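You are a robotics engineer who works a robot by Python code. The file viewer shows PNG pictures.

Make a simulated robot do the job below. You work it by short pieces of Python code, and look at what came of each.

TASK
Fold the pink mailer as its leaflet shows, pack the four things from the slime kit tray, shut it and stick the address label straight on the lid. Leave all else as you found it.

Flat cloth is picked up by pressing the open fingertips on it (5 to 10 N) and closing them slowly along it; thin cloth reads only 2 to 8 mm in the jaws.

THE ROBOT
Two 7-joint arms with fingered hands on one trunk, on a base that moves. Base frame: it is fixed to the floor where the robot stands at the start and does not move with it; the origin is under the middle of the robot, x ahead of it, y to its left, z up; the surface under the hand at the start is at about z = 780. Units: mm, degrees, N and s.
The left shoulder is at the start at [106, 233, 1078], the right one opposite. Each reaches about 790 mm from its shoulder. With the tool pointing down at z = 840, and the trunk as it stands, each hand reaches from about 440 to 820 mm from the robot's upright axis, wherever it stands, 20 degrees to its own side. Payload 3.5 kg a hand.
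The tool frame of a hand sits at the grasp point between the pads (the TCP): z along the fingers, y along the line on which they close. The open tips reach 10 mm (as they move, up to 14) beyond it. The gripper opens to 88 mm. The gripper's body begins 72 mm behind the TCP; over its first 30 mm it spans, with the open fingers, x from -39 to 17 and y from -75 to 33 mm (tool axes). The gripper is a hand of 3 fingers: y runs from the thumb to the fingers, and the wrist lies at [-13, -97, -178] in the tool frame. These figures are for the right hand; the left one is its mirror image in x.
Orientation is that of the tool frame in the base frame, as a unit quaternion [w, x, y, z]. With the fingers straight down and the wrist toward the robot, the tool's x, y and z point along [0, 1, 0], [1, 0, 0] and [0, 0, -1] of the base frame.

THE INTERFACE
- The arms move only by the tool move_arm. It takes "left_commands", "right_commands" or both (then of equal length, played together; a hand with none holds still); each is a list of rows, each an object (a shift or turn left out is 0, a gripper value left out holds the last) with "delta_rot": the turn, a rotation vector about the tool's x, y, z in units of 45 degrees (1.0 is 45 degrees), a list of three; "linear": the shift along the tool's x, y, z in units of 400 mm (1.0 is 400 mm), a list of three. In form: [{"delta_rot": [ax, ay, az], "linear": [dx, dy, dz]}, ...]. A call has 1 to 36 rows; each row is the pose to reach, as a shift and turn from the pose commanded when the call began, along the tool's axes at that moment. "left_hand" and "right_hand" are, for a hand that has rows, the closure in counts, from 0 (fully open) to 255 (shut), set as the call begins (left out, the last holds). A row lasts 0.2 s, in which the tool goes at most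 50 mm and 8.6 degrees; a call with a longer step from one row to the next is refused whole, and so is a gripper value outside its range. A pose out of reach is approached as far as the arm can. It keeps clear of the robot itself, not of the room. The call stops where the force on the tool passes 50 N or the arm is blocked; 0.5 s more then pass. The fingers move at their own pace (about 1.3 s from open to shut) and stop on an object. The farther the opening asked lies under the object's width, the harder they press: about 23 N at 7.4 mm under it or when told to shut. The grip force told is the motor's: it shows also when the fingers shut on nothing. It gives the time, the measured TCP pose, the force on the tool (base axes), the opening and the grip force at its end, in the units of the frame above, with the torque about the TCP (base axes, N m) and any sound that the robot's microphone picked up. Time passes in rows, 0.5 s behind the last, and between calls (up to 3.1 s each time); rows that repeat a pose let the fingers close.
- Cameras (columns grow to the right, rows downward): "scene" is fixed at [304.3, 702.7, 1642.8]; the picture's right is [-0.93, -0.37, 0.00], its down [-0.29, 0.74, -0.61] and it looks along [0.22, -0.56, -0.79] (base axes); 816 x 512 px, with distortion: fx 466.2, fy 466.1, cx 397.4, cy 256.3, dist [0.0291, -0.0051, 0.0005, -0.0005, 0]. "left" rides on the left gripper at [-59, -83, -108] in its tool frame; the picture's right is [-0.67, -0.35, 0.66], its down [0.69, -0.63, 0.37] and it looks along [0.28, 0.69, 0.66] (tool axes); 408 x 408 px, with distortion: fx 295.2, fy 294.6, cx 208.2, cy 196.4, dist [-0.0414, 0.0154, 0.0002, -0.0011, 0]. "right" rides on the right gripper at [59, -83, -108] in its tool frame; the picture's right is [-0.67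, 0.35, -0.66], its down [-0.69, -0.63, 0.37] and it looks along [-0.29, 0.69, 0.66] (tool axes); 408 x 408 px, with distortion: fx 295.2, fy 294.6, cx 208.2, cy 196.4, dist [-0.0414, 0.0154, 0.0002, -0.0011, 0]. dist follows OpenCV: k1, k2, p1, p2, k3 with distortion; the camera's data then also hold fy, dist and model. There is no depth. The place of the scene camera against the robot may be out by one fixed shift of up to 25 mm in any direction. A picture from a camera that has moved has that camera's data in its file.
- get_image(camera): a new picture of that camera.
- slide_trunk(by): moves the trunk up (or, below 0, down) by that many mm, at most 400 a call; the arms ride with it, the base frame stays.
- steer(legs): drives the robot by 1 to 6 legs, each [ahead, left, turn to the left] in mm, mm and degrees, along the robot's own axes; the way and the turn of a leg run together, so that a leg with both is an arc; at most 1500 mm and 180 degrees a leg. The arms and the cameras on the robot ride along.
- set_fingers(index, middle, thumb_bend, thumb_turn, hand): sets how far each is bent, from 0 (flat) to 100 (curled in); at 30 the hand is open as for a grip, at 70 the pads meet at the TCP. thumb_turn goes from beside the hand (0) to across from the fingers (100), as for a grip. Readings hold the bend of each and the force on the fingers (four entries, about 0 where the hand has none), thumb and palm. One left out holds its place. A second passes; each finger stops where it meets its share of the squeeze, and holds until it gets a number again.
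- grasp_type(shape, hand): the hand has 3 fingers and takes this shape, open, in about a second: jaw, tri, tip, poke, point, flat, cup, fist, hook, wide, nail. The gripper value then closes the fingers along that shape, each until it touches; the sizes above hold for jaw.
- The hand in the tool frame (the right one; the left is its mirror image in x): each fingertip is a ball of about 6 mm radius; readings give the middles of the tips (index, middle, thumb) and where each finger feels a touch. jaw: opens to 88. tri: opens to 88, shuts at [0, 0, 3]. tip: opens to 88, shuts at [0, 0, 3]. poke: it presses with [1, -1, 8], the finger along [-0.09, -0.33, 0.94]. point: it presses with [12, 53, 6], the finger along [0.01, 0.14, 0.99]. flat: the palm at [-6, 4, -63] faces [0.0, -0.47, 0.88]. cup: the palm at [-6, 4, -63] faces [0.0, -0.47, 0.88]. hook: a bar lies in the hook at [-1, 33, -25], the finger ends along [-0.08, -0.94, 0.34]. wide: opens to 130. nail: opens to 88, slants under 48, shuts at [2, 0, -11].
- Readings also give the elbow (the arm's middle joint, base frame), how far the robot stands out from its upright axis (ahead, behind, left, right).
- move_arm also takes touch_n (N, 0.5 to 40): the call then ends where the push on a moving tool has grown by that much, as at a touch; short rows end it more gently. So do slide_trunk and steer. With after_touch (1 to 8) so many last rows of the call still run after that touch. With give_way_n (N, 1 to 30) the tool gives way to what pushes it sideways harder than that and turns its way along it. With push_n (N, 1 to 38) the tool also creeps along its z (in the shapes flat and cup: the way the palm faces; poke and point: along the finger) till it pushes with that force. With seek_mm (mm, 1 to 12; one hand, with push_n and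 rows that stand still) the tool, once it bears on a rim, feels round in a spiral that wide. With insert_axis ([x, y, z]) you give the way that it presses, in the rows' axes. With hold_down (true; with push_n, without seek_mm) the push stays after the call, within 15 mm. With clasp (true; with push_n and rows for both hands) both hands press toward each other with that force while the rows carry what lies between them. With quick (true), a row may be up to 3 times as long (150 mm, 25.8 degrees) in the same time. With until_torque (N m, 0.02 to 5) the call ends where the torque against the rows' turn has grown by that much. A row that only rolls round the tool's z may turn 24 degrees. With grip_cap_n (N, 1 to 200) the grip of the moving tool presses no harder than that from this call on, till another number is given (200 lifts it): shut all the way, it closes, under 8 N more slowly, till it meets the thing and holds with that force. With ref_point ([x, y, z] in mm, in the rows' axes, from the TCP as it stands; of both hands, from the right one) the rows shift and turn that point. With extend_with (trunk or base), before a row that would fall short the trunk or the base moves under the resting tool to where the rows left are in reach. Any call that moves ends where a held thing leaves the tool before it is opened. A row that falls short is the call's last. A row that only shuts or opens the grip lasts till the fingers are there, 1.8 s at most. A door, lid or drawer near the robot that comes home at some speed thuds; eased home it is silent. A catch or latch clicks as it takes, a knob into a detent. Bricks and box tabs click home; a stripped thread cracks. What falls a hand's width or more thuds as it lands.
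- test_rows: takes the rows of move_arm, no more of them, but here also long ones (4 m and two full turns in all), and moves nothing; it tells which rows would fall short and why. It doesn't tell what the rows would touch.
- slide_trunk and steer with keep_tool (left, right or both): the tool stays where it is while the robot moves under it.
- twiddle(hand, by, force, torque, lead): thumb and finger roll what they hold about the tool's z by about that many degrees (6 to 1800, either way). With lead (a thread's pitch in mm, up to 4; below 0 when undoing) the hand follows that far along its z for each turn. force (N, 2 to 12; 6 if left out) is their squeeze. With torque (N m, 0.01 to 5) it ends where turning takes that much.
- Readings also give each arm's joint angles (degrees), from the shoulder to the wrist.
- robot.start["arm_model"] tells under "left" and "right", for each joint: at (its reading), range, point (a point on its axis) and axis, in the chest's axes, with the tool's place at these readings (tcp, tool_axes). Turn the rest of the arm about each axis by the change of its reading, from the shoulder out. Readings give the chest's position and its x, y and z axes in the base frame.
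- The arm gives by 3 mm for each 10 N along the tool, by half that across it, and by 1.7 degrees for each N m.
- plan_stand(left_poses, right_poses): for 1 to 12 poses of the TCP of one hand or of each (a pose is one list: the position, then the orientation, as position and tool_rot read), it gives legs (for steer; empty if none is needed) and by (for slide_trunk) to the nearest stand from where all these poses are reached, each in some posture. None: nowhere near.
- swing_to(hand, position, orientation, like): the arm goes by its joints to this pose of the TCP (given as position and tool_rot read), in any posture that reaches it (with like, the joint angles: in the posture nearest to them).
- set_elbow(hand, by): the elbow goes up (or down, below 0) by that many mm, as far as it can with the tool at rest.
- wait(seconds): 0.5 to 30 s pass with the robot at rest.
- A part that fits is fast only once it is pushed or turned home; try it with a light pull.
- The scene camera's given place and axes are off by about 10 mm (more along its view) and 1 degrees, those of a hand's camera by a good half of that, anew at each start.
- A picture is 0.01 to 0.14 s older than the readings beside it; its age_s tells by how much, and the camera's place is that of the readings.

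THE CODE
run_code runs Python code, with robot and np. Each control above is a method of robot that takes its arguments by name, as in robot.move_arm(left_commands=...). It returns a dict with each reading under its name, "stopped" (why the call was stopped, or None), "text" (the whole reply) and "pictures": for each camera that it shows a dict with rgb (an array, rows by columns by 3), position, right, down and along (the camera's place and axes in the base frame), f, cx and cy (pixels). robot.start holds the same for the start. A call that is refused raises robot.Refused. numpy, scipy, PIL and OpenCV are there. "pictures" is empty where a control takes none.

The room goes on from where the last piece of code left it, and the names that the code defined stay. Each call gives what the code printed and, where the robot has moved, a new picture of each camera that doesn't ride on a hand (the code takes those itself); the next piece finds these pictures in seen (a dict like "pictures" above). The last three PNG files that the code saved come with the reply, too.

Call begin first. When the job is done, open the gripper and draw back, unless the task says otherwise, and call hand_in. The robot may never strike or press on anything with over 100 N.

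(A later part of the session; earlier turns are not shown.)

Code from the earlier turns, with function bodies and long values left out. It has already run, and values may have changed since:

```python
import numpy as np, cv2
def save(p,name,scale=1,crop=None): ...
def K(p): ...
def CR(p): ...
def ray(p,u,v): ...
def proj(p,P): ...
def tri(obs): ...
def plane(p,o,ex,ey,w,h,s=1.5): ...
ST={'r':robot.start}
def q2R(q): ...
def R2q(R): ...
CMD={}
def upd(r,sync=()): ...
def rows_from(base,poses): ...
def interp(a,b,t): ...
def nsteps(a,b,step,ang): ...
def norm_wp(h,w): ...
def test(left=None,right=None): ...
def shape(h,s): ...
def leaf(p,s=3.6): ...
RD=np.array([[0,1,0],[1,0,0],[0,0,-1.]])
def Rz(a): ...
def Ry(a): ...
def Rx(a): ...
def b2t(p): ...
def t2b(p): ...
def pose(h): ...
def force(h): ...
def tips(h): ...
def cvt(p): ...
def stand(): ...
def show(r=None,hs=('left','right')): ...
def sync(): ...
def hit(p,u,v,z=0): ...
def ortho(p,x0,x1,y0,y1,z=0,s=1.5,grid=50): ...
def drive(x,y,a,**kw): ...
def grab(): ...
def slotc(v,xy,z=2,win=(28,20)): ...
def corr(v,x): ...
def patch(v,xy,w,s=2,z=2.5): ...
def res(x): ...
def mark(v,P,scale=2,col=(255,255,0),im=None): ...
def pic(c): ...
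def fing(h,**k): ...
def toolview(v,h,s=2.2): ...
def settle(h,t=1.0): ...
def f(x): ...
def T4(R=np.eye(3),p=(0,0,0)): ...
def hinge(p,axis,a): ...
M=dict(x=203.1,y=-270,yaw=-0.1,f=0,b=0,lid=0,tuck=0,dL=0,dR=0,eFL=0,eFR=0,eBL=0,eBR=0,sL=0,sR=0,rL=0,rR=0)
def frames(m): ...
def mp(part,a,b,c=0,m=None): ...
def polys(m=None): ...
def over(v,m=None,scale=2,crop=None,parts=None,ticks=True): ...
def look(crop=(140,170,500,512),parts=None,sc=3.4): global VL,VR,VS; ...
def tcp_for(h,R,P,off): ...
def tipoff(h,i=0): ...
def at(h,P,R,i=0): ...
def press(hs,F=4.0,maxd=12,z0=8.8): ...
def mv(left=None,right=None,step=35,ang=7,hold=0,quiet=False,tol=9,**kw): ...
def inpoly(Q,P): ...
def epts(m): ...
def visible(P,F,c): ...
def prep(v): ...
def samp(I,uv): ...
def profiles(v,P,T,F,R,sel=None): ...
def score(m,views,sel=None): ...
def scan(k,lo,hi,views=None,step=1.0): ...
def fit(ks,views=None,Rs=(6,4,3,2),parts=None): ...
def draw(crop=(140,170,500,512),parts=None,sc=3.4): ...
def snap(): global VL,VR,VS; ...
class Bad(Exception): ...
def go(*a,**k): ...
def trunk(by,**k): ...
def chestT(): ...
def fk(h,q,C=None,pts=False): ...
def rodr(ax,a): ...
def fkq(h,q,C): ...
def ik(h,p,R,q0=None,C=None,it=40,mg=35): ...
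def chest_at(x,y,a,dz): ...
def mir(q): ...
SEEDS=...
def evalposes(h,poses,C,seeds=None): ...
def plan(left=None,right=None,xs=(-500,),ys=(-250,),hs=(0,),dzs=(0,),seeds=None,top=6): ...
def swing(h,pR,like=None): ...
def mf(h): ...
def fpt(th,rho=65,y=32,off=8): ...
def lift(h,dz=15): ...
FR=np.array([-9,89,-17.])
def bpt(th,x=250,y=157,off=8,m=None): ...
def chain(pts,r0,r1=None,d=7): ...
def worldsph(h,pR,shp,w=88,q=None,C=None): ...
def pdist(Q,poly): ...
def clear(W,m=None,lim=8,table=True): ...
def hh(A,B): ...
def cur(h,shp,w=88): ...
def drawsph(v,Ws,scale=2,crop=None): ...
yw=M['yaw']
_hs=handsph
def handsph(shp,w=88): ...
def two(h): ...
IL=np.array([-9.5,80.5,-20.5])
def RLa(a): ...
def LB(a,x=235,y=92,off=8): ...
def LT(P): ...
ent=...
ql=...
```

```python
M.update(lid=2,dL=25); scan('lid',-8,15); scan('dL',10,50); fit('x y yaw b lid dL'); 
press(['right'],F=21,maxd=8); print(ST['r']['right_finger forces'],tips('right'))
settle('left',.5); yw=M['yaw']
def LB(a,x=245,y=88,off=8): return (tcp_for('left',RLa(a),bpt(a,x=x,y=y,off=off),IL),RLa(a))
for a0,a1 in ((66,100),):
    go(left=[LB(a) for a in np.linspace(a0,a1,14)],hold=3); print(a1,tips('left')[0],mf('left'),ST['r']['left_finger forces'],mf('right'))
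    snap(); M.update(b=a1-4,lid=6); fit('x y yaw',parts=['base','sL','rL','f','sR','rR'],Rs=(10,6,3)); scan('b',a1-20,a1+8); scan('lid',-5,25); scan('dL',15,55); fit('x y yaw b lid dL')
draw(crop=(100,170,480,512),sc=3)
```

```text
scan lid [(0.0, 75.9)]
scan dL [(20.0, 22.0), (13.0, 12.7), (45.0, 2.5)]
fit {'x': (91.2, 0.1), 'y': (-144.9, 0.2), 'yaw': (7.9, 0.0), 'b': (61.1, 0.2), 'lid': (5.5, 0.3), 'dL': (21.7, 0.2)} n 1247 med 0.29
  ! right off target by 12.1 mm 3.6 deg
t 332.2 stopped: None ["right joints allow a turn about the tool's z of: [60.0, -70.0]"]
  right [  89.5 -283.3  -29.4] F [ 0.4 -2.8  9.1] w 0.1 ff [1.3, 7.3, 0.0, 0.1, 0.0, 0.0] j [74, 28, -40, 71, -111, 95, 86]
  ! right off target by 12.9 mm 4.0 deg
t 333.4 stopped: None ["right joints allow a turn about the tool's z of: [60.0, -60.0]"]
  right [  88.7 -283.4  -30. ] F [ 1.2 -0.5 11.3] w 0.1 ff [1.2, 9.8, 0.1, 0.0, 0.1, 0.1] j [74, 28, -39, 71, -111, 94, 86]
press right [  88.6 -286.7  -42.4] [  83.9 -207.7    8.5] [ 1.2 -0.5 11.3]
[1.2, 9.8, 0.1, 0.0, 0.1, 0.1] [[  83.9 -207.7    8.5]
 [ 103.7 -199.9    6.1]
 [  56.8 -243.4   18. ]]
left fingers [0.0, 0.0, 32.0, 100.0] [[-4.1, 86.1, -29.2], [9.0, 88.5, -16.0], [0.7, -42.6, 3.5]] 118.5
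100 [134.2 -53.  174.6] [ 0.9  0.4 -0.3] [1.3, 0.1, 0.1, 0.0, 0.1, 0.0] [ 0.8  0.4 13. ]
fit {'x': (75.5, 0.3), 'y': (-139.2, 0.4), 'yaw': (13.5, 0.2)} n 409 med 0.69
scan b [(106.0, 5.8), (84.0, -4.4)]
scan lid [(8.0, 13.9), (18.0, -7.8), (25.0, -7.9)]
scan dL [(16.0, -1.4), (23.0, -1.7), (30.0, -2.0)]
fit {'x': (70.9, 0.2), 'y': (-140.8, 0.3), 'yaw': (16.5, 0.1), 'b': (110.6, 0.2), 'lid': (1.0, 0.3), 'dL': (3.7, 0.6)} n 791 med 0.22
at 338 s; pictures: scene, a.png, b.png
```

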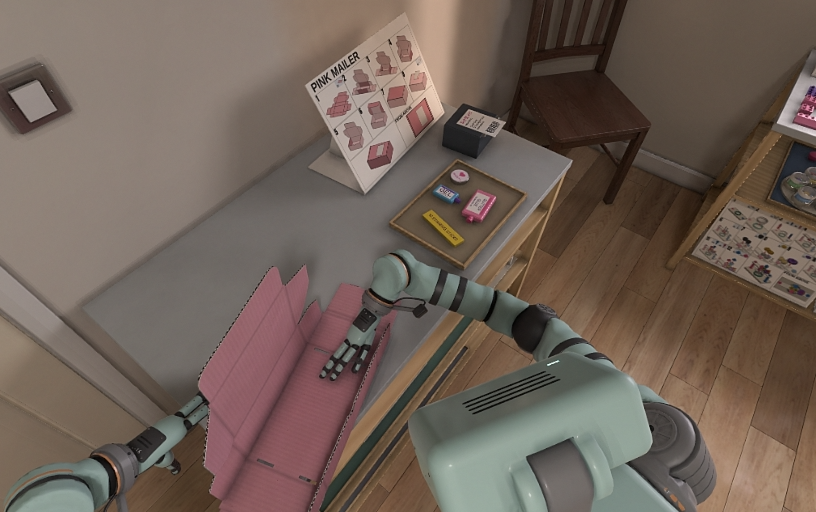

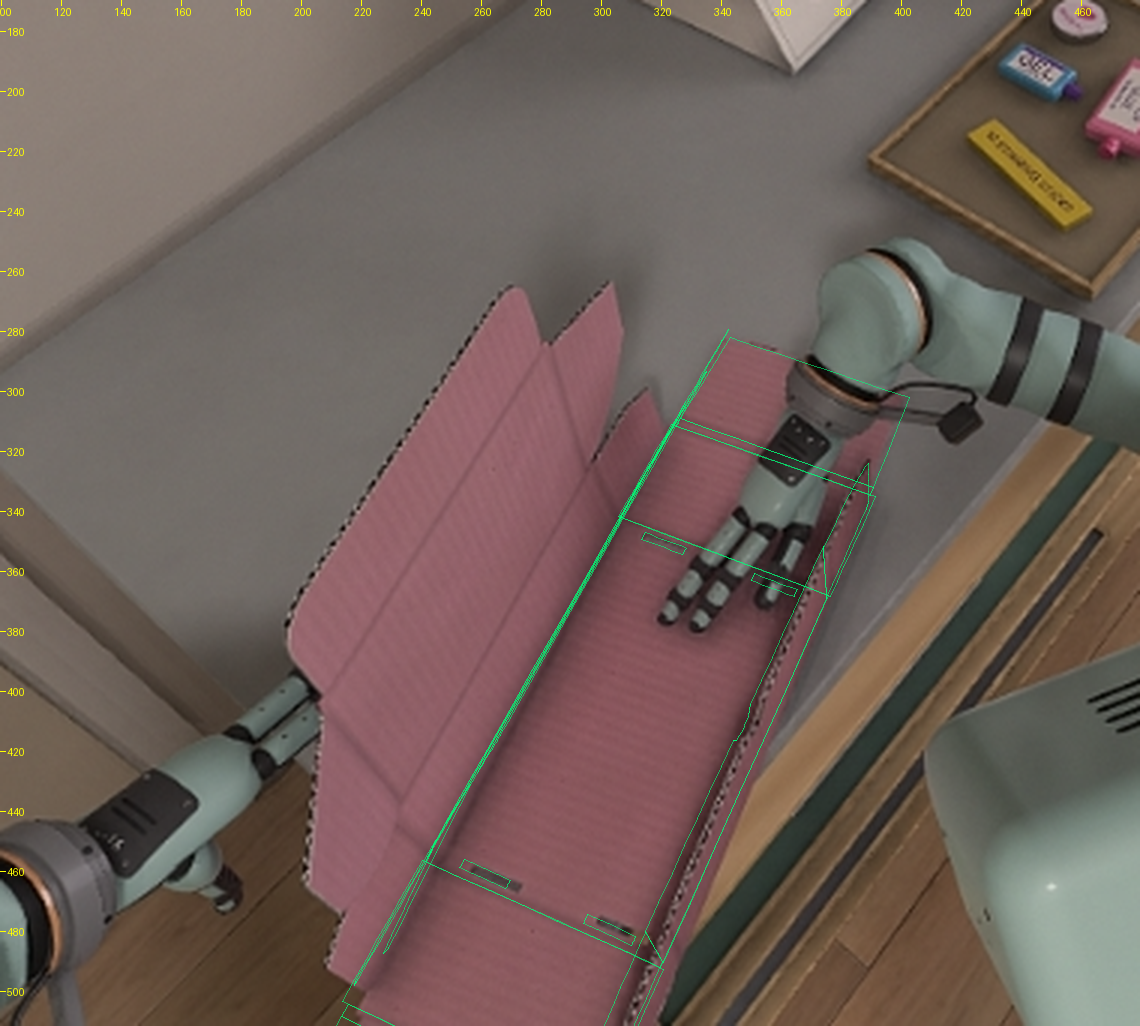

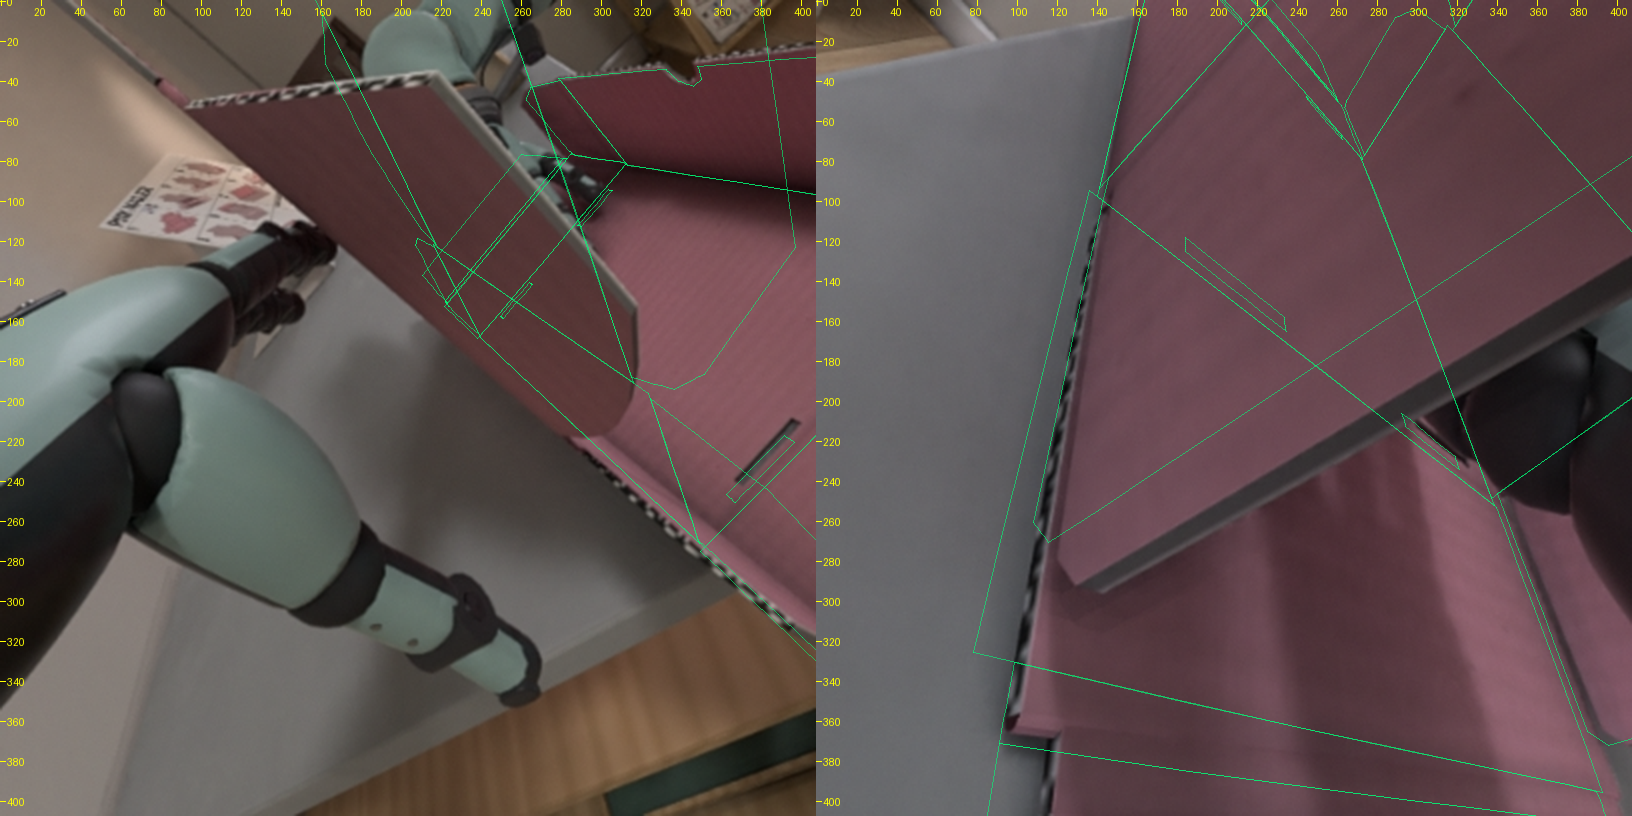

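```python
M.update(x=68,y=-142,yaw=18,b=86,lid=6,dL=22); fit('x y yaw b lid dL',Rs=(8,6,4,3,2))
m0=dict(M); M0=dict(M)
go(left=[(tcp_for('left',RLa(90),bpt(a,x=245,y=88),IL),RLa(90)) for a in np.linspace(M['b'],35,10)[1:]],hold=2)
snap(); M.update(b=50,lid=0); scan('b',35,70); scan('lid',-10,15); fit('x y yaw b lid dL f'); draw(crop=(100,170,480,512),sc=3)
```

```text
fit {'x': (68.3, 0.1), 'y': (-143.2, 0.1), 'yaw': (18.1, 0.0), 'b': (84.7, 0.2), 'lid': (7.5, 0.3), 'dL': (23.5, 0.3)} n 1045 med 0.25
scan b [(48.0, 49.0)]
scan lid [(-3.0, 61.2)]
fit {'x': (68.3, 0.1), 'y': (-143.6, 0.1), 'yaw': (18.1, 0.0), 'b': (47.2, 0.2), 'lid': (-1.5, 0.3), 'dL': (22.9, 0.5), 'f': (89.3, 0.2)} n 872 med 0.28
at 341 s; pictures: scene, a.png, b.png
```

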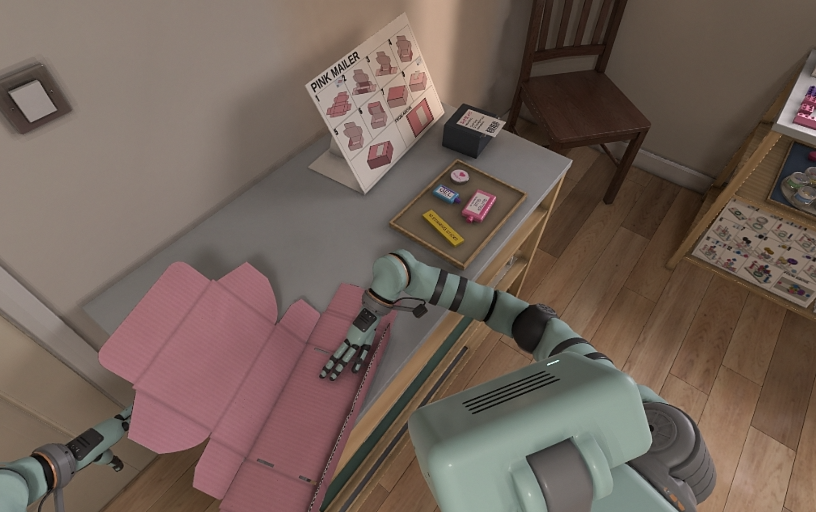

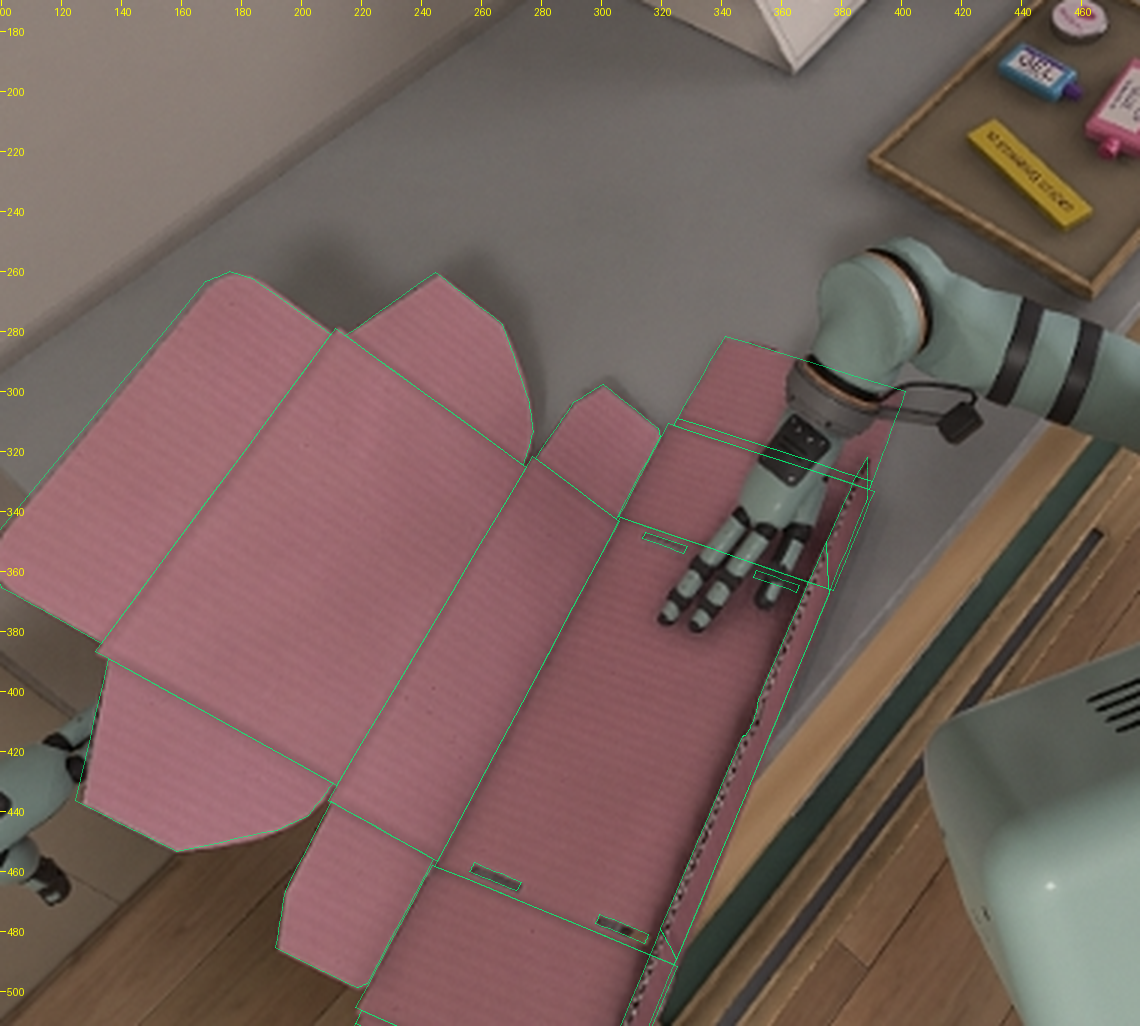

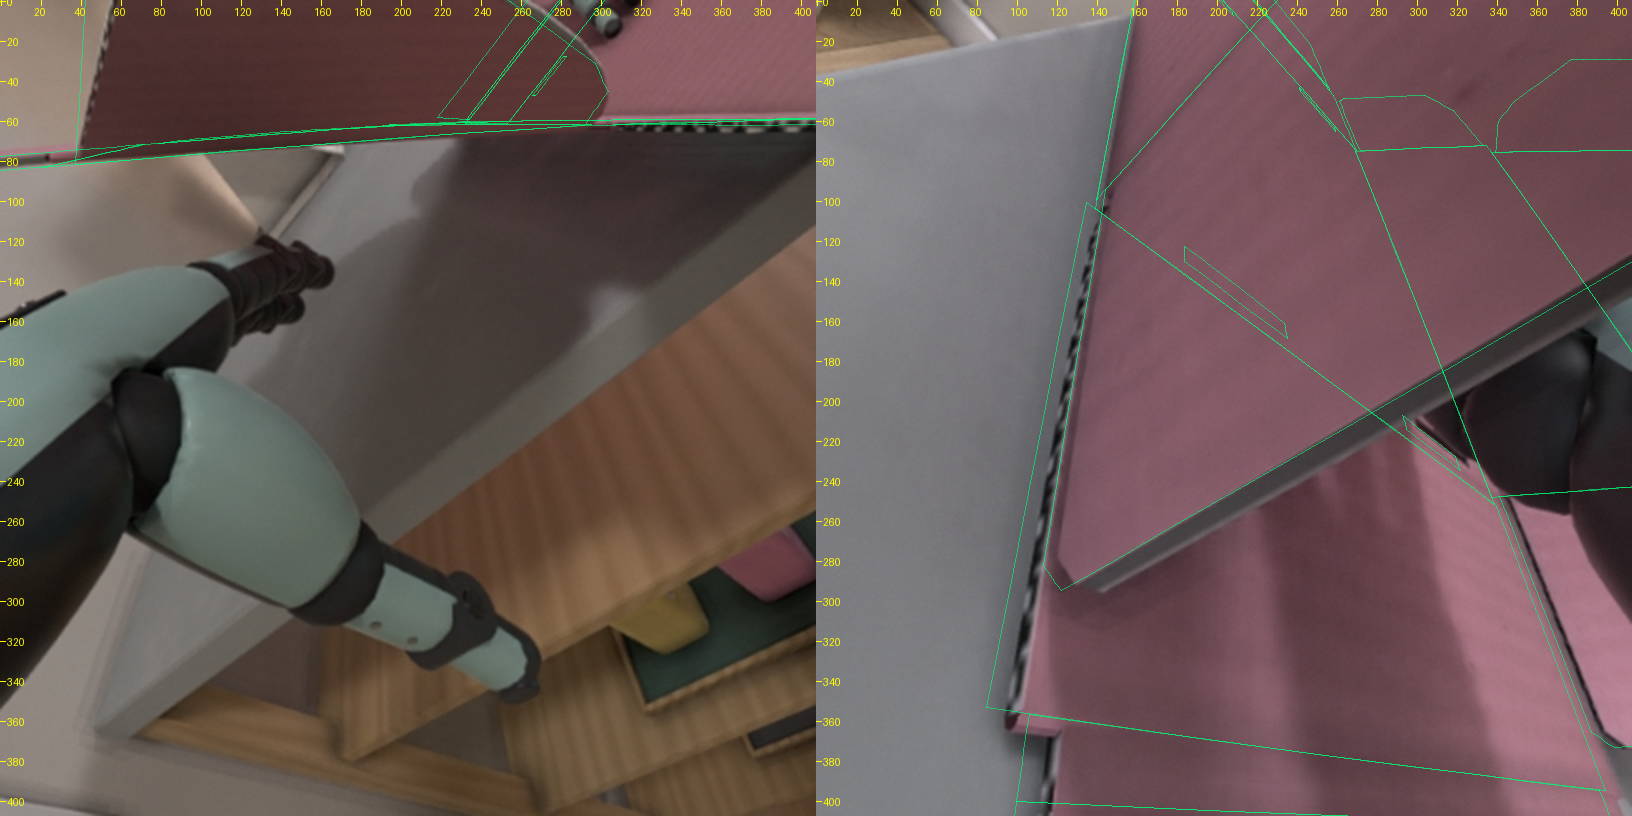

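```python
_hs2=handsph
def handsph(shp,w=88):
    if shp=='two':
        S=_hs('flat'); S['thumb']=_hs('jaw',76)['thumb']; return S
    return _hs(shp,w)
IL=tipoff('left',0); print(IL)
def RLa(a): return Rz(-98+M['yaw'])@Ry(-8)@RD
def LB(a,x=325,y=0,off=8,lid=10): return (tcp_for('left',RLa(a),mp('lid',x,y,-off,{**M,'b':a,'lid':lid}),IL),RLa(a))
ql=None
for a in (35,47,70,90,110,120,132):
    pl=LB(a,lid=0 if a<50 else 10); ql,e,mg=ik('left',*pl,q0=ql); m={**M,'b':max(a,47),'lid':0 if a<50 else 10}
    WL=worldsph('left',pl,'two',q=ql); WR=cur('right','flat')
    print(a,pl[0],round(e),round(mg),ql.round(),clear(WL,m),[c for c in clear(WR,m) if c[0] not in('idx','mid','thumb')],hh(WL,WR))
```

```text
[-10.   81.3 -21. ]
35 [335.2  23.  105.2] 0 33 [  76.   63.  -21.   51.  131. -102.  -26.] [] [] (np.float64(294.0), 'idx', 'mid')
47 [304.1  12.9 145.4] 0 33 [  73.   66.  -15.   64.  131. -105.  -14.] [('palm', 'tuck', -10), ('idx', 'tuck', -7), ('mid', 'tuck', -3), ('thumb', 'tuck', -14)] [] (np.float64(286.0), 'idx', 'mid')
70 [198.9 -21.5 208.7] 0 29 [  66.   74.   -9.   94.  135. -103.   10.] [('palm', 'tuck', 1), ('idx', 'tuck', 2), ('thumb', 'tuck', 4)] [] (np.float64(261.0), 'idx', 'mid')
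90 [117.5 -48.1 216.2] 0 30 [ 62.  78.  -6. 113. 134. -96.  23.] [('idx', 'tuck', 1)] [] (np.float64(233.0), 'mid', 'palm')
110 [ 38.6 -73.9 194. ] 0 13 [ 59.  80.  -5. 131. 128. -88.  35.] [('idx', 'tuck', 0), ('thumb', 'lid', 8), ('thumb', 'dL', 7)] [] (np.float64(197.0), 'mid', 'palm')
120 [  3.1 -85.5 172.4] 0 4 [ 59.  79.  -7. 140. 122. -85.  42.] [('idx', 'tuck', 0), ('thumb', 'lid', 3), ('thumb', 'dL', -1)] [] (np.float64(180.0), 'mid', 'palm')
132 [-34.  -97.7 138.5] 30 0 [ 57.  73. -10. 144. 113. -87.  52.] [('idx', 'tuck', -1), ('thumb', 'lid', 3), ('thumb', 'dL', -5)] [] (np.float64(160.0), 'mid', 'thumb')
at 341 s; pictures: none, as the robot has not moved
```

```python
def RLa(a): t=np.clip((a-50)/50,0,1); return Rz(-102+M['yaw'])@Ry(-28+20*t)@RD
def LB(a,x=322,y=5,off=8,lid=10): return (tcp_for('left',RLa(a),mp('lid',x,y,-off,{**M,'b':a,'lid':lid}),IL),RLa(a))
RRh=Rz(82+M['yaw'])@Ry(-8)@RD; H=(tcp_for('right',RRh,mp('base',2,-55,7),FR),RRh)
for a in (40,47,70,90,110,120,132):
    pl=LB(a,lid=0 if a<50 else 10); m={**M,'b':max(a,47),'lid':0 if a<50 else 10}
    print(a,clear(worldsph('left',pl,'two'),m),[c for c in clear(worldsph('right',H,'flat'),m) if c[0] not in('idx','mid','thumb')])
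o=plan([LB(38,lid=0),LB(70),LB(100),LB(134)],[H],xs=(-440,-500),ys=(-300,-200,-100),hs=(-15,0),dzs=(-50,20),seeds=SEEDS[:3],top=6)
```

```text
40 [] []
47 [('palm', 'tuck', -2), ('idx', 'tuck', 3)] []
70 [('idx', 'tuck', 2)] []
90 [('idx', 'tuck', 1)] []
110 [('idx', 'lid', 8), ('idx', 'tuck', 0)] []
120 [('idx', 'lid', 8), ('idx', 'tuck', 0), ('thumb', 'dL', 6)] [('flange', 'dR', 8)]
132 [('idx', 'lid', 7), ('idx', 'tuck', 0), ('mid', 'lid', 8), ('mid', 'tuck', 8), ('thumb', 'lid', 6), ('thumb', 'dL', -4)] [('flange', 'dR', 3)]
-5 (-440, -100, -15, -50) {'left': (-5, [88, 44, -6, 15, 130, -109, -51], [58, 63, -14, 141, 116, -91, 39]), 'right': (49, [103, 43, -96, 69, -50, 72, 69], [103, 43, -96, 69, -50, 72, 69])}
-9 (-440, -200, -15, -50) {'left': (-9, [81, 52, 2, 20, 136, -122, -45], [28, 71, 18, 141, 133, -93, 20]), 'right': (48, [97, 31, -80, 68, -69, 71, 87], [97, 31, -80, 68, -69, 71, 87])}
-18 (-440, -100, -15, 20) {'left': (-18, [74, 41, -16, 22, 137, -99, -58], [47, 65, -28, 137, 100, -74, 24]), 'right': (26, [90, 29, -96, 46, -51, 79, 56], [90, 29, -96, 46, -51, 79, 56])}
-32 (-440, -100, 0, -50) {'left': (-32, [92, 29, -24, 23, 136, -97, -52], [78, 48, -36, 128, 112, -87, 31]), 'right': (55, [64, 60, -43, 89, -92, 87, 85], [64, 60, -43, 89, -92, 87, 85])}
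-32 (-440, -300, -15, -50) {'left': (-32, [73, 62, -2, 25, 146, -122, -47], [-5, 73, 48, 133, 149, -95, -3]), 'right': (39, [100, 17, -80, 59, -70, 67, 94], [100, 17, -80, 59, -70, 67, 94])}
-45 (-440, -100, 0, 20) {'left': (-45, [81, 27, -33, 26, 136, -79, -65], [66, 47, -45, 123, 101, -76, 18]), 'right': (54, [75, 57, -79, 74, -63, 69, 71], [75, 57, -79, 74, -63, 69, 71])}
at 341 s; pictures: none, as the robot has not moved
```

```python
def RLa(a): return Rz(np.interp(a,[90,130],[-102,-106])+M['yaw'])@Ry(np.interp(a,[50,100,130],[-28,-8,2]))@RD
def LB(a,off=8):
    x=np.interp(a,[85,130],[315,245]); lid=np.interp(a,[48,70],[0,9])
    return (tcp_for('left',RLa(a),mp('lid',x,np.interp(a,[90,130],[5,15]),-off,{**M,'b':a,'lid':lid}),IL),RLa(a))
ql=None
for a in (38,47,70,90,100,110,120,132):
    pl=LB(a); ql,e,mg=ik('left',*pl,q0=ql); m={**M,'b':max(a,47),'lid':np.interp(a,[48,70],[0,9])}
    WL=worldsph('left',pl,'two',q=ql); WR=cur('right','flat')
    print(a,pl[0],round(e),round(mg),ql.round(),clear(WL,m),[c for c in clear(WR,m) if c[0] not in('idx','mid','thumb')])
pin=LB(38); st=(pin[0]+Rz(M['yaw'])@[0,110,0],pin[1]); print(ik('left',*st),CMD['left'][0])
test(left=[pin,LB(70),LB(100),LB(132)])
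```

```text
38 [326.3   7.5  85.1] 0 33 [  64.   52.    6.   51.  131. -105.  -34.] [] []
47 [303.2  -0.  113.5] 0 33 [  60.   53.    8.   63.  131. -104.  -26.] [('palm', 'tuck', -2), ('idx', 'lid', 5), ('idx', 'tuck', 3)] []
70 [204.6 -24.7 182.8] 0 31 [  55.   64.    6.   95.  133. -100.   -0.] [('palm', 'tuck', 8), ('idx', 'lid', 4), ('idx', 'tuck', 2)] []
90 [127.1 -44.  193.7] 0 31 [ 54.  71.   2. 112. 133. -98.  16.] [('idx', 'lid', 1), ('idx', 'tuck', 1)] []
100 [ 94.7 -49.9 178.1] 0 25 [ 53.  73.   0. 119. 132. -97.  21.] [('idx', 'lid', 1)] []
110 [ 68.6 -54.5 157.1] 0 19 [ 52.  73.  -2. 125. 131. -97.  24.] [('idx', 'lid', 1)] []
120 [ 49.4 -57.2 133.3] 0 15 [ 52.  73.  -5. 129. 128. -97.  27.] [('idx', 'lid', 0)] []
132 [ 33.1 -59.3 104.3] 0 11 [ 51.  72.  -9. 133. 124. -97.  29.] [('idx', 'lid', 0), ('mid', 'lid', 7)] []
(array([  55.5,   52.5,   29. ,   55.3,  135. , -129.4,  -22.7]), np.float64(0.017445360238398887), np.float64(28.95933630564363)) [248.7  82.3  52.1]
every row is in reach
left fingertips at the last pose, as now bent (base frame): [[493.0, 496.0, 902.0], [509.0, 484.0, 897.0], [533.0, 615.0, 883.0]]
at 341 s; pictures: scene
```

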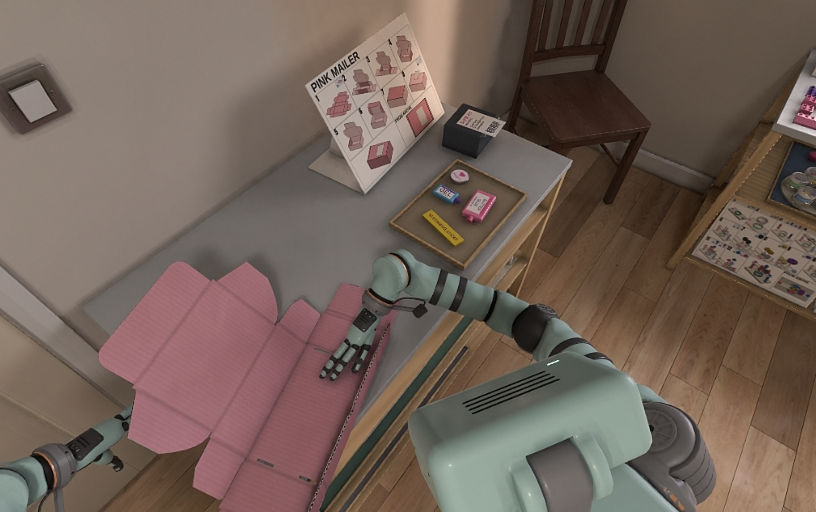

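```python
def pathcheck(h,wps,shp,w=88,m=None,lim=3,skip=()):
    prev=CMD[h]; q=None; worst={}; mm=99
    for wp in norm_wp(h,wps):
        n=nsteps(prev,wp,12,6)
        for j in range(n):
            pR=interp(prev,wp,(j+1)/n); q,e,mg=ik(h,*pR,q0=q,it=12); mm=min(mm,mg-e)
            for k,nm,d in clear(worldsph(h,pR,shp,w,q),m,lim):
                if k not in skip: worst[(k,nm)]=min(worst.get((k,nm),99),d)
        prev=wp
    print('path',h,'margin',round(mm),worst); return worst
w=pathcheck('left',[LB(36)],'two')
if not w:
    go(left=LB(36),step=20)
    go(left=[LB(a) for a in np.linspace(36,105,30)[1:]],hold=3); print(tips('left')[0],mf('left'),ST['r']['left_finger forces'],mf('right'))
    snap(); M.update(b=103,lid=10); fit('x y yaw',parts=['base','sL','rL','f','sR','rR'],Rs=(8,6,3)); fit('x y yaw b lid dL'); draw(crop=(100,170,480,512),sc=3)
```

```text
path left margin 28 {}
[  77.7 -137.2  210.1] [0.5 0.5 0.3] [0.8, 0.0, 0.0, 0.0, 0.0, 0.0] [ 0.9  1.  13.6]
fit {'x': (68.4, 0.2), 'y': (-142.8, 0.3), 'yaw': (18.5, 0.1)} n 493 med 0.46
fit {'x': (68.6, 0.1), 'y': (-143.2, 0.2), 'yaw': (18.1, 0.0), 'b': (103.0, 0.2), 'lid': (10.7, 0.2), 'dL': (25.6, 0.8)} n 1058 med 0.39
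at 350 s; pictures: scene, a.png, b.png
```

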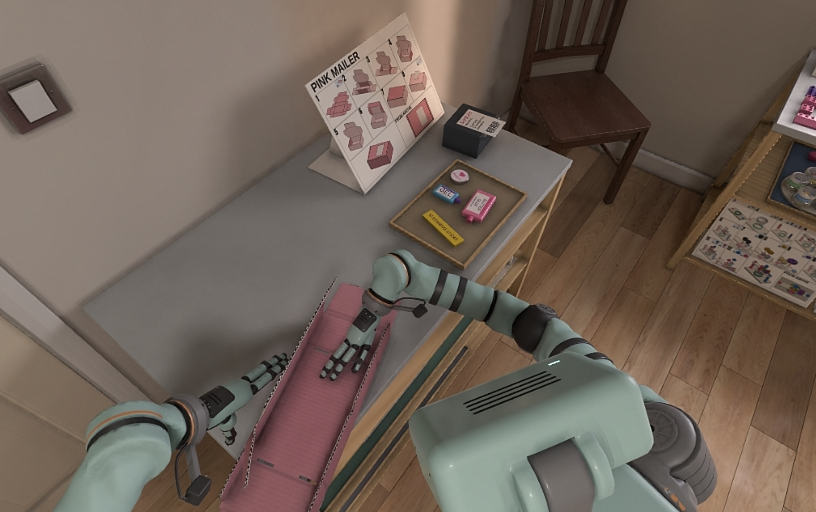

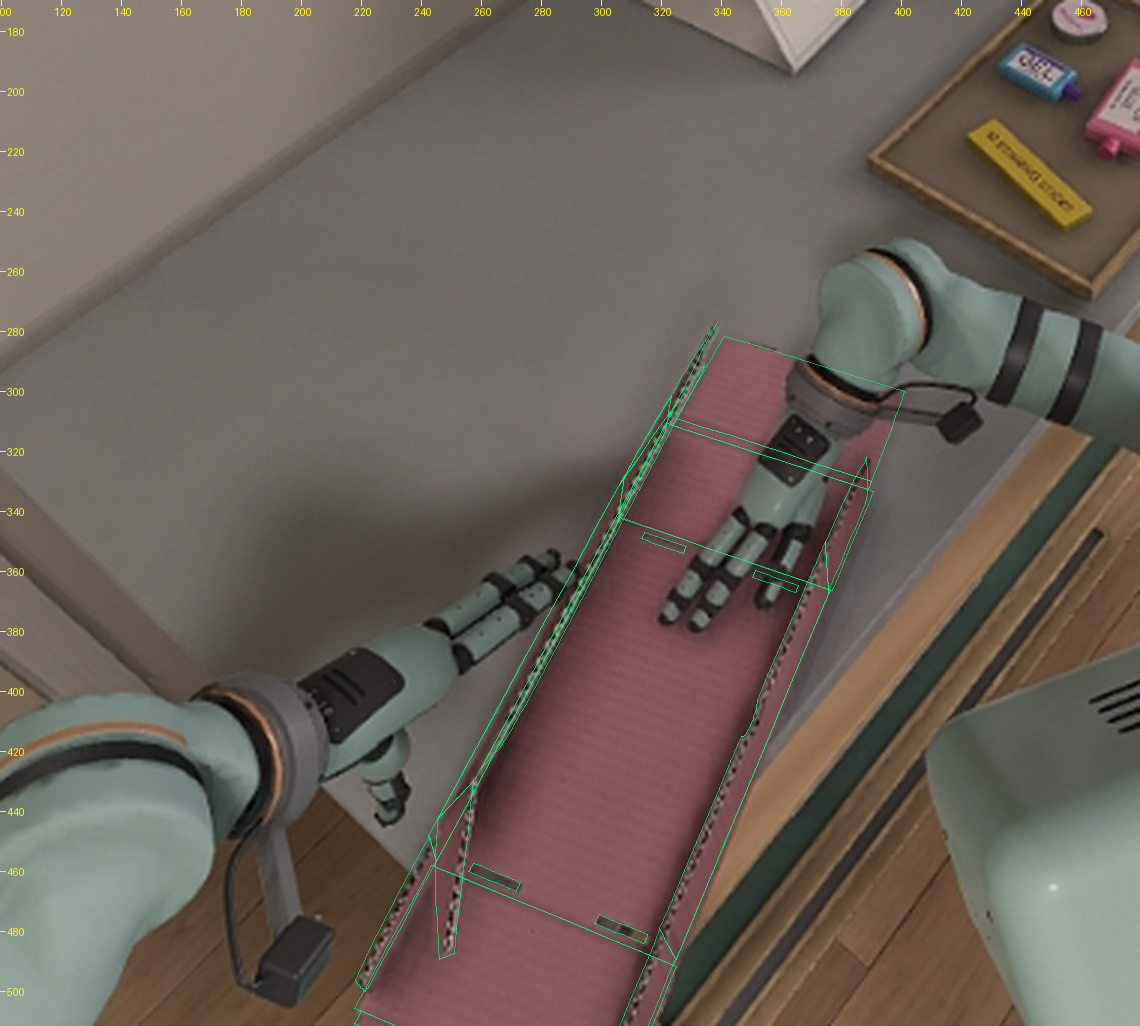

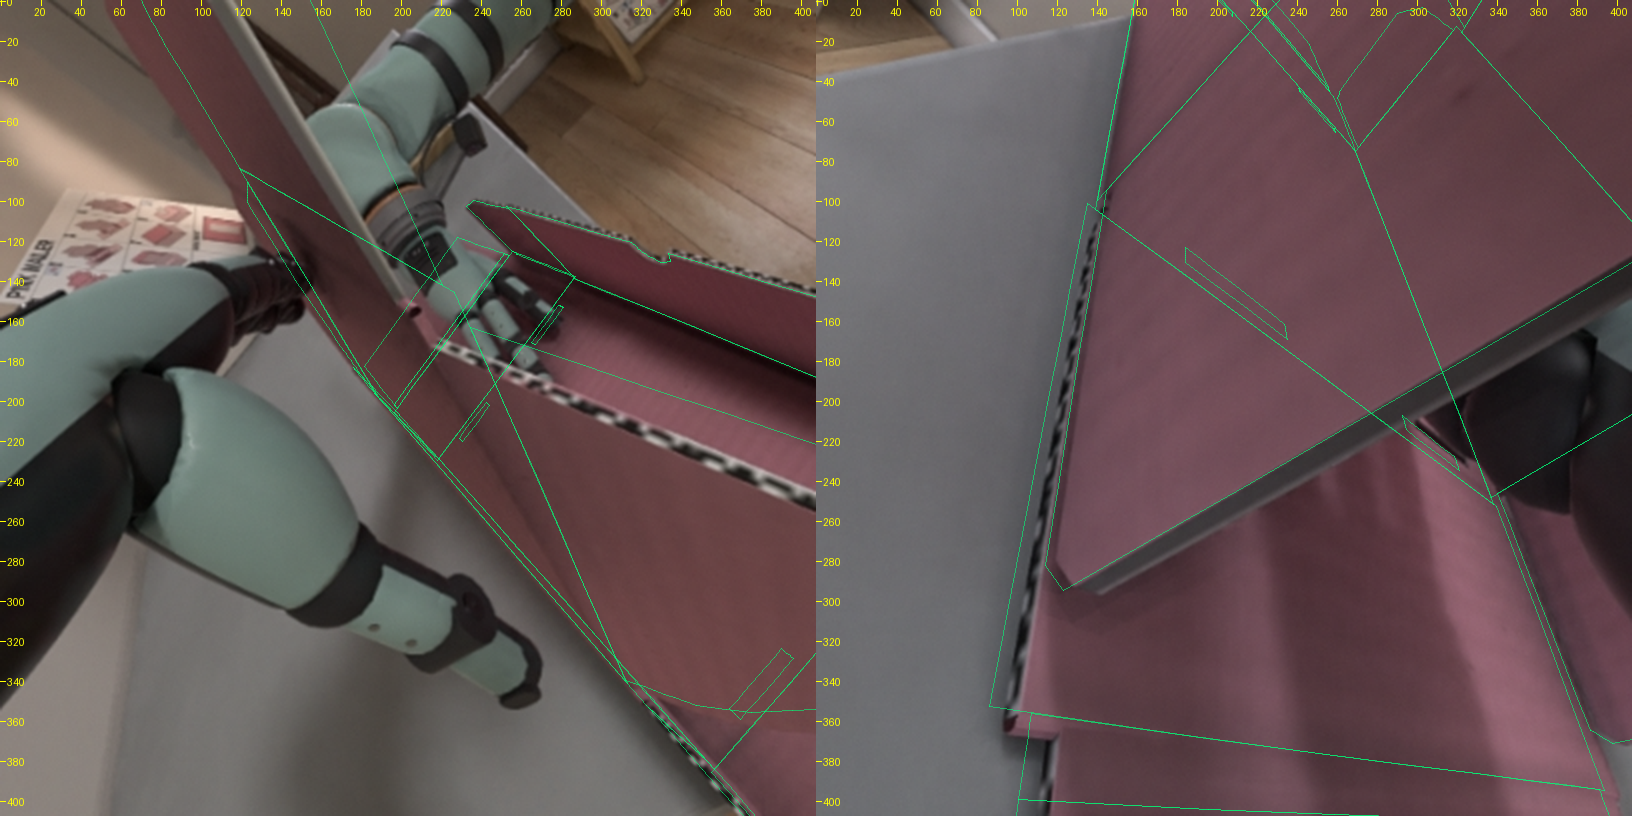

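```python
go(left=[LB(a) for a in np.linspace(105,132,12)[1:]],hold=3); print(tips('left')[0],mf('left'),ST['r']['left_finger forces'],mf('right'),ST['r']['right_finger forces'])
snap(); M.update(b=130,lid=9); fit('x y yaw b lid dL'); save(over(VS,scale=3,crop=(100,170,480,512)),'c.png')
go(left=[LB(a) for a in np.linspace(132,75,18)[1:]],hold=2)
snap(); M.update(b=89,lid=0); scan('b',80,98); scan('lid',-8,10); fit('x y yaw b lid dL tuck'); draw(crop=(100,170,480,512),sc=3)
```

```text
[  20.3 -134.1  114.8] [ 0.9 -0.1  1.2] [1.4, 0.0, 0.0, 0.0, 0.1, 0.1] [ 0.8  0.3 13.6] [0.2, 12.8, 0.1, 0.1, 0.0, 0.0]
fit {'x': (68.7, 0.2), 'y': (-143.3, 0.2), 'yaw': (18.1, 0.1), 'b': (129.5, 0.2), 'lid': (14.3, 0.4), 'dL': (28.1, 1.7)} n 667 med 0.28
scan b [(83.0, 47.8), (93.0, 45.2)]
scan lid [(5.0, -14.6), (-6.0, -50.3)]
fit {'x': (68.5, 0.1), 'y': (-143.7, 0.2), 'yaw': (18.1, 0.1), 'b': (82.5, 0.2), 'lid': (5.5, 0.3), 'dL': (30.8, 1.1), 'tuck': (1.7, 1.2)} n 779 med 0.24
at 357 s; pictures: scene, c.png, a.png, b.png
```

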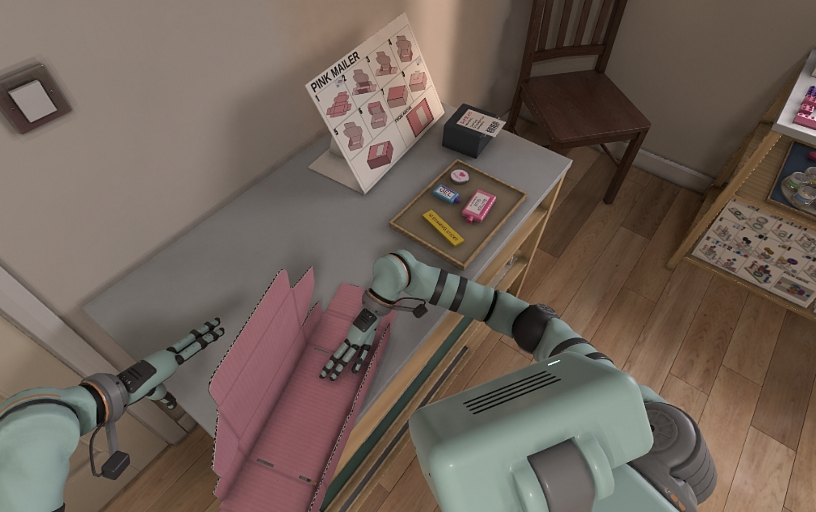

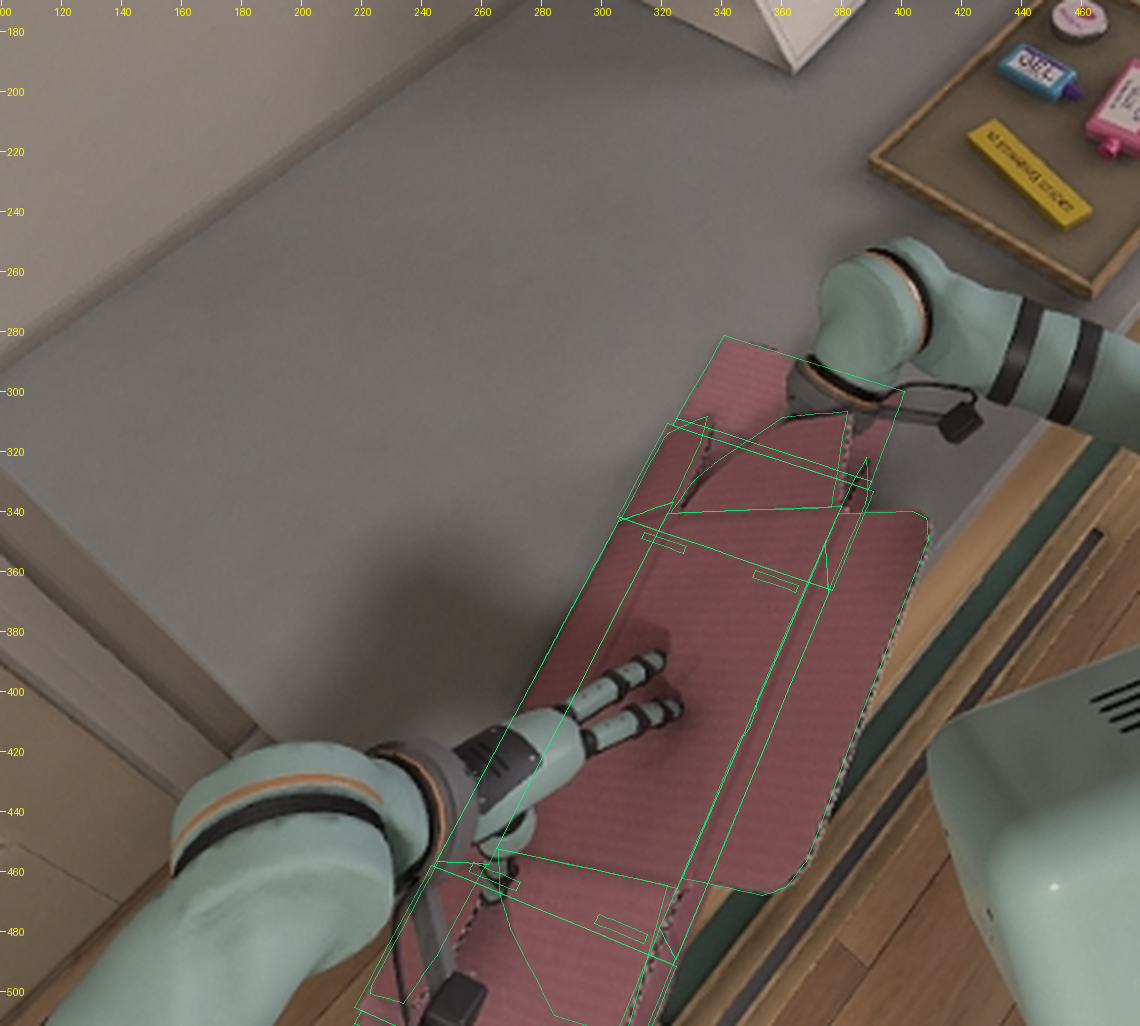

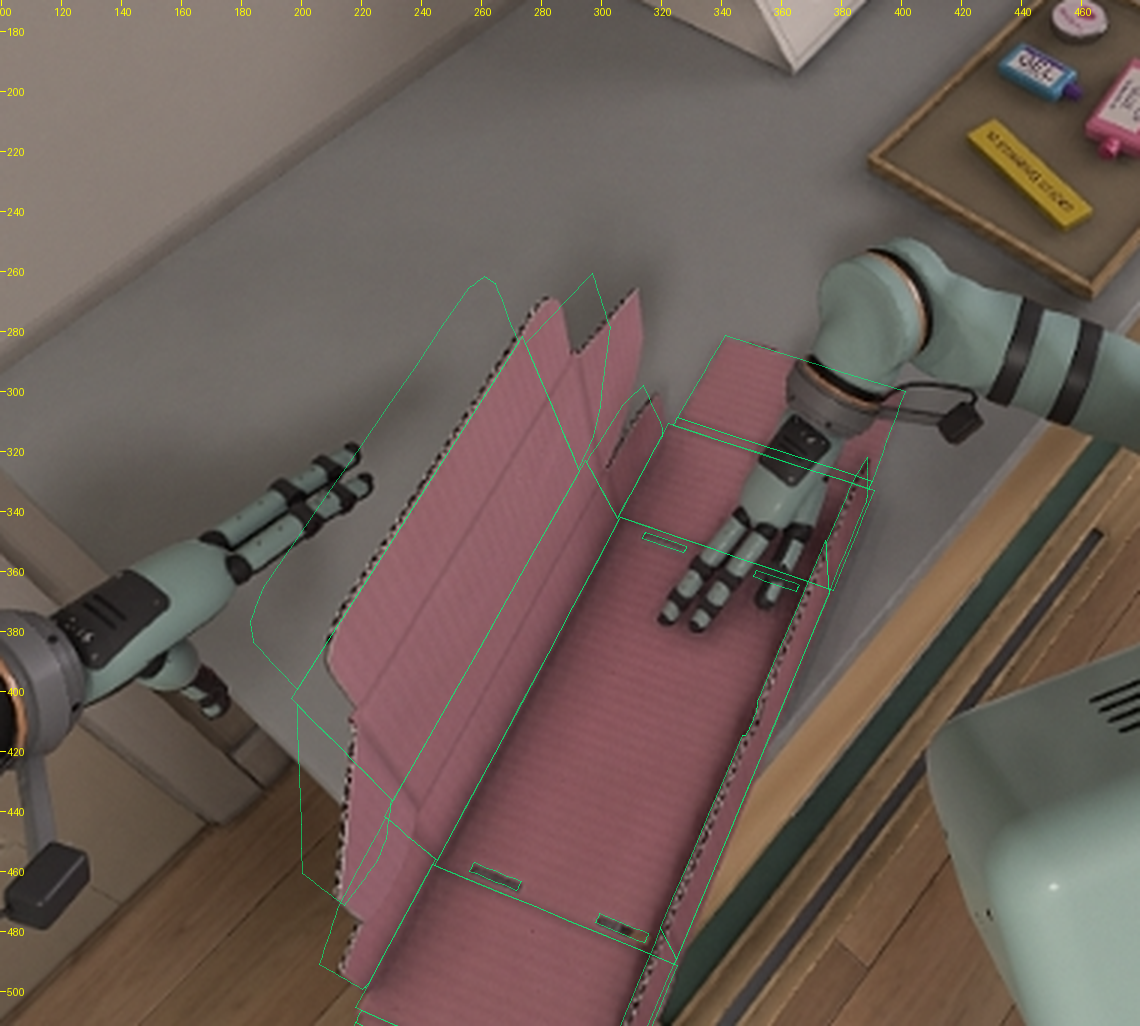

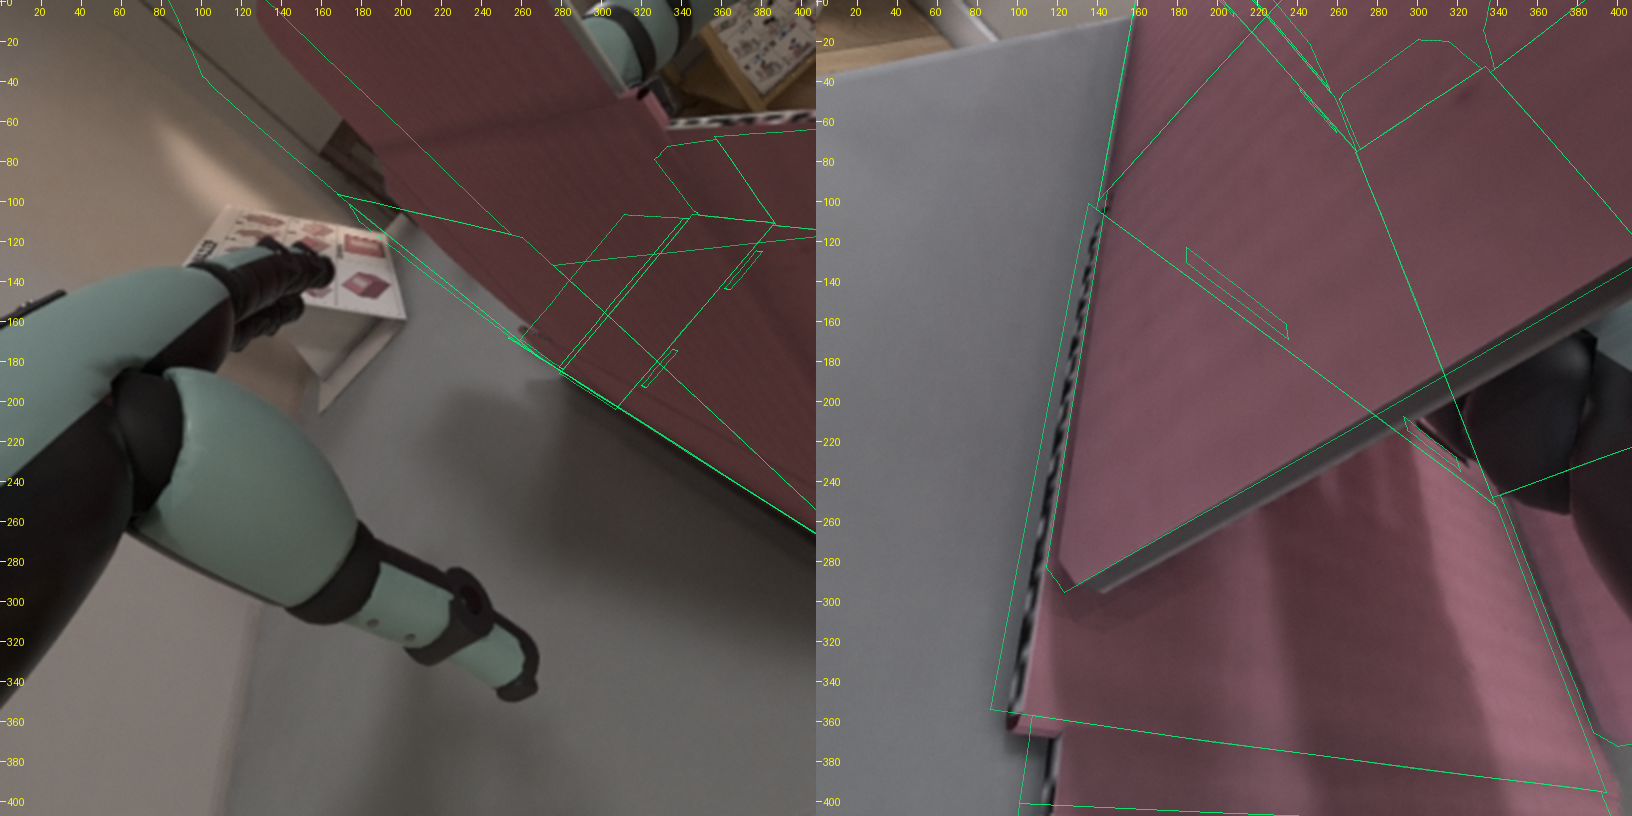

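```python
M.update(b=94,lid=1,dL=23,tuck=0); fit('x y yaw b lid dL dR tuck'); draw(crop=(100,170,480,512),sc=3)
```

```text
fit {'x': (68.6, 0.1), 'y': (-143.8, 0.2), 'yaw': (18.1, 0.1), 'b': (91.9, 0.4), 'lid': (3.1, 0.7), 'dL': (24.2, 0.5), 'dR': (0.8, 0.8), 'tuck': (1.2, 0.6)} n 881 med 0.25
at 357 s; pictures: a.png, b.png
```

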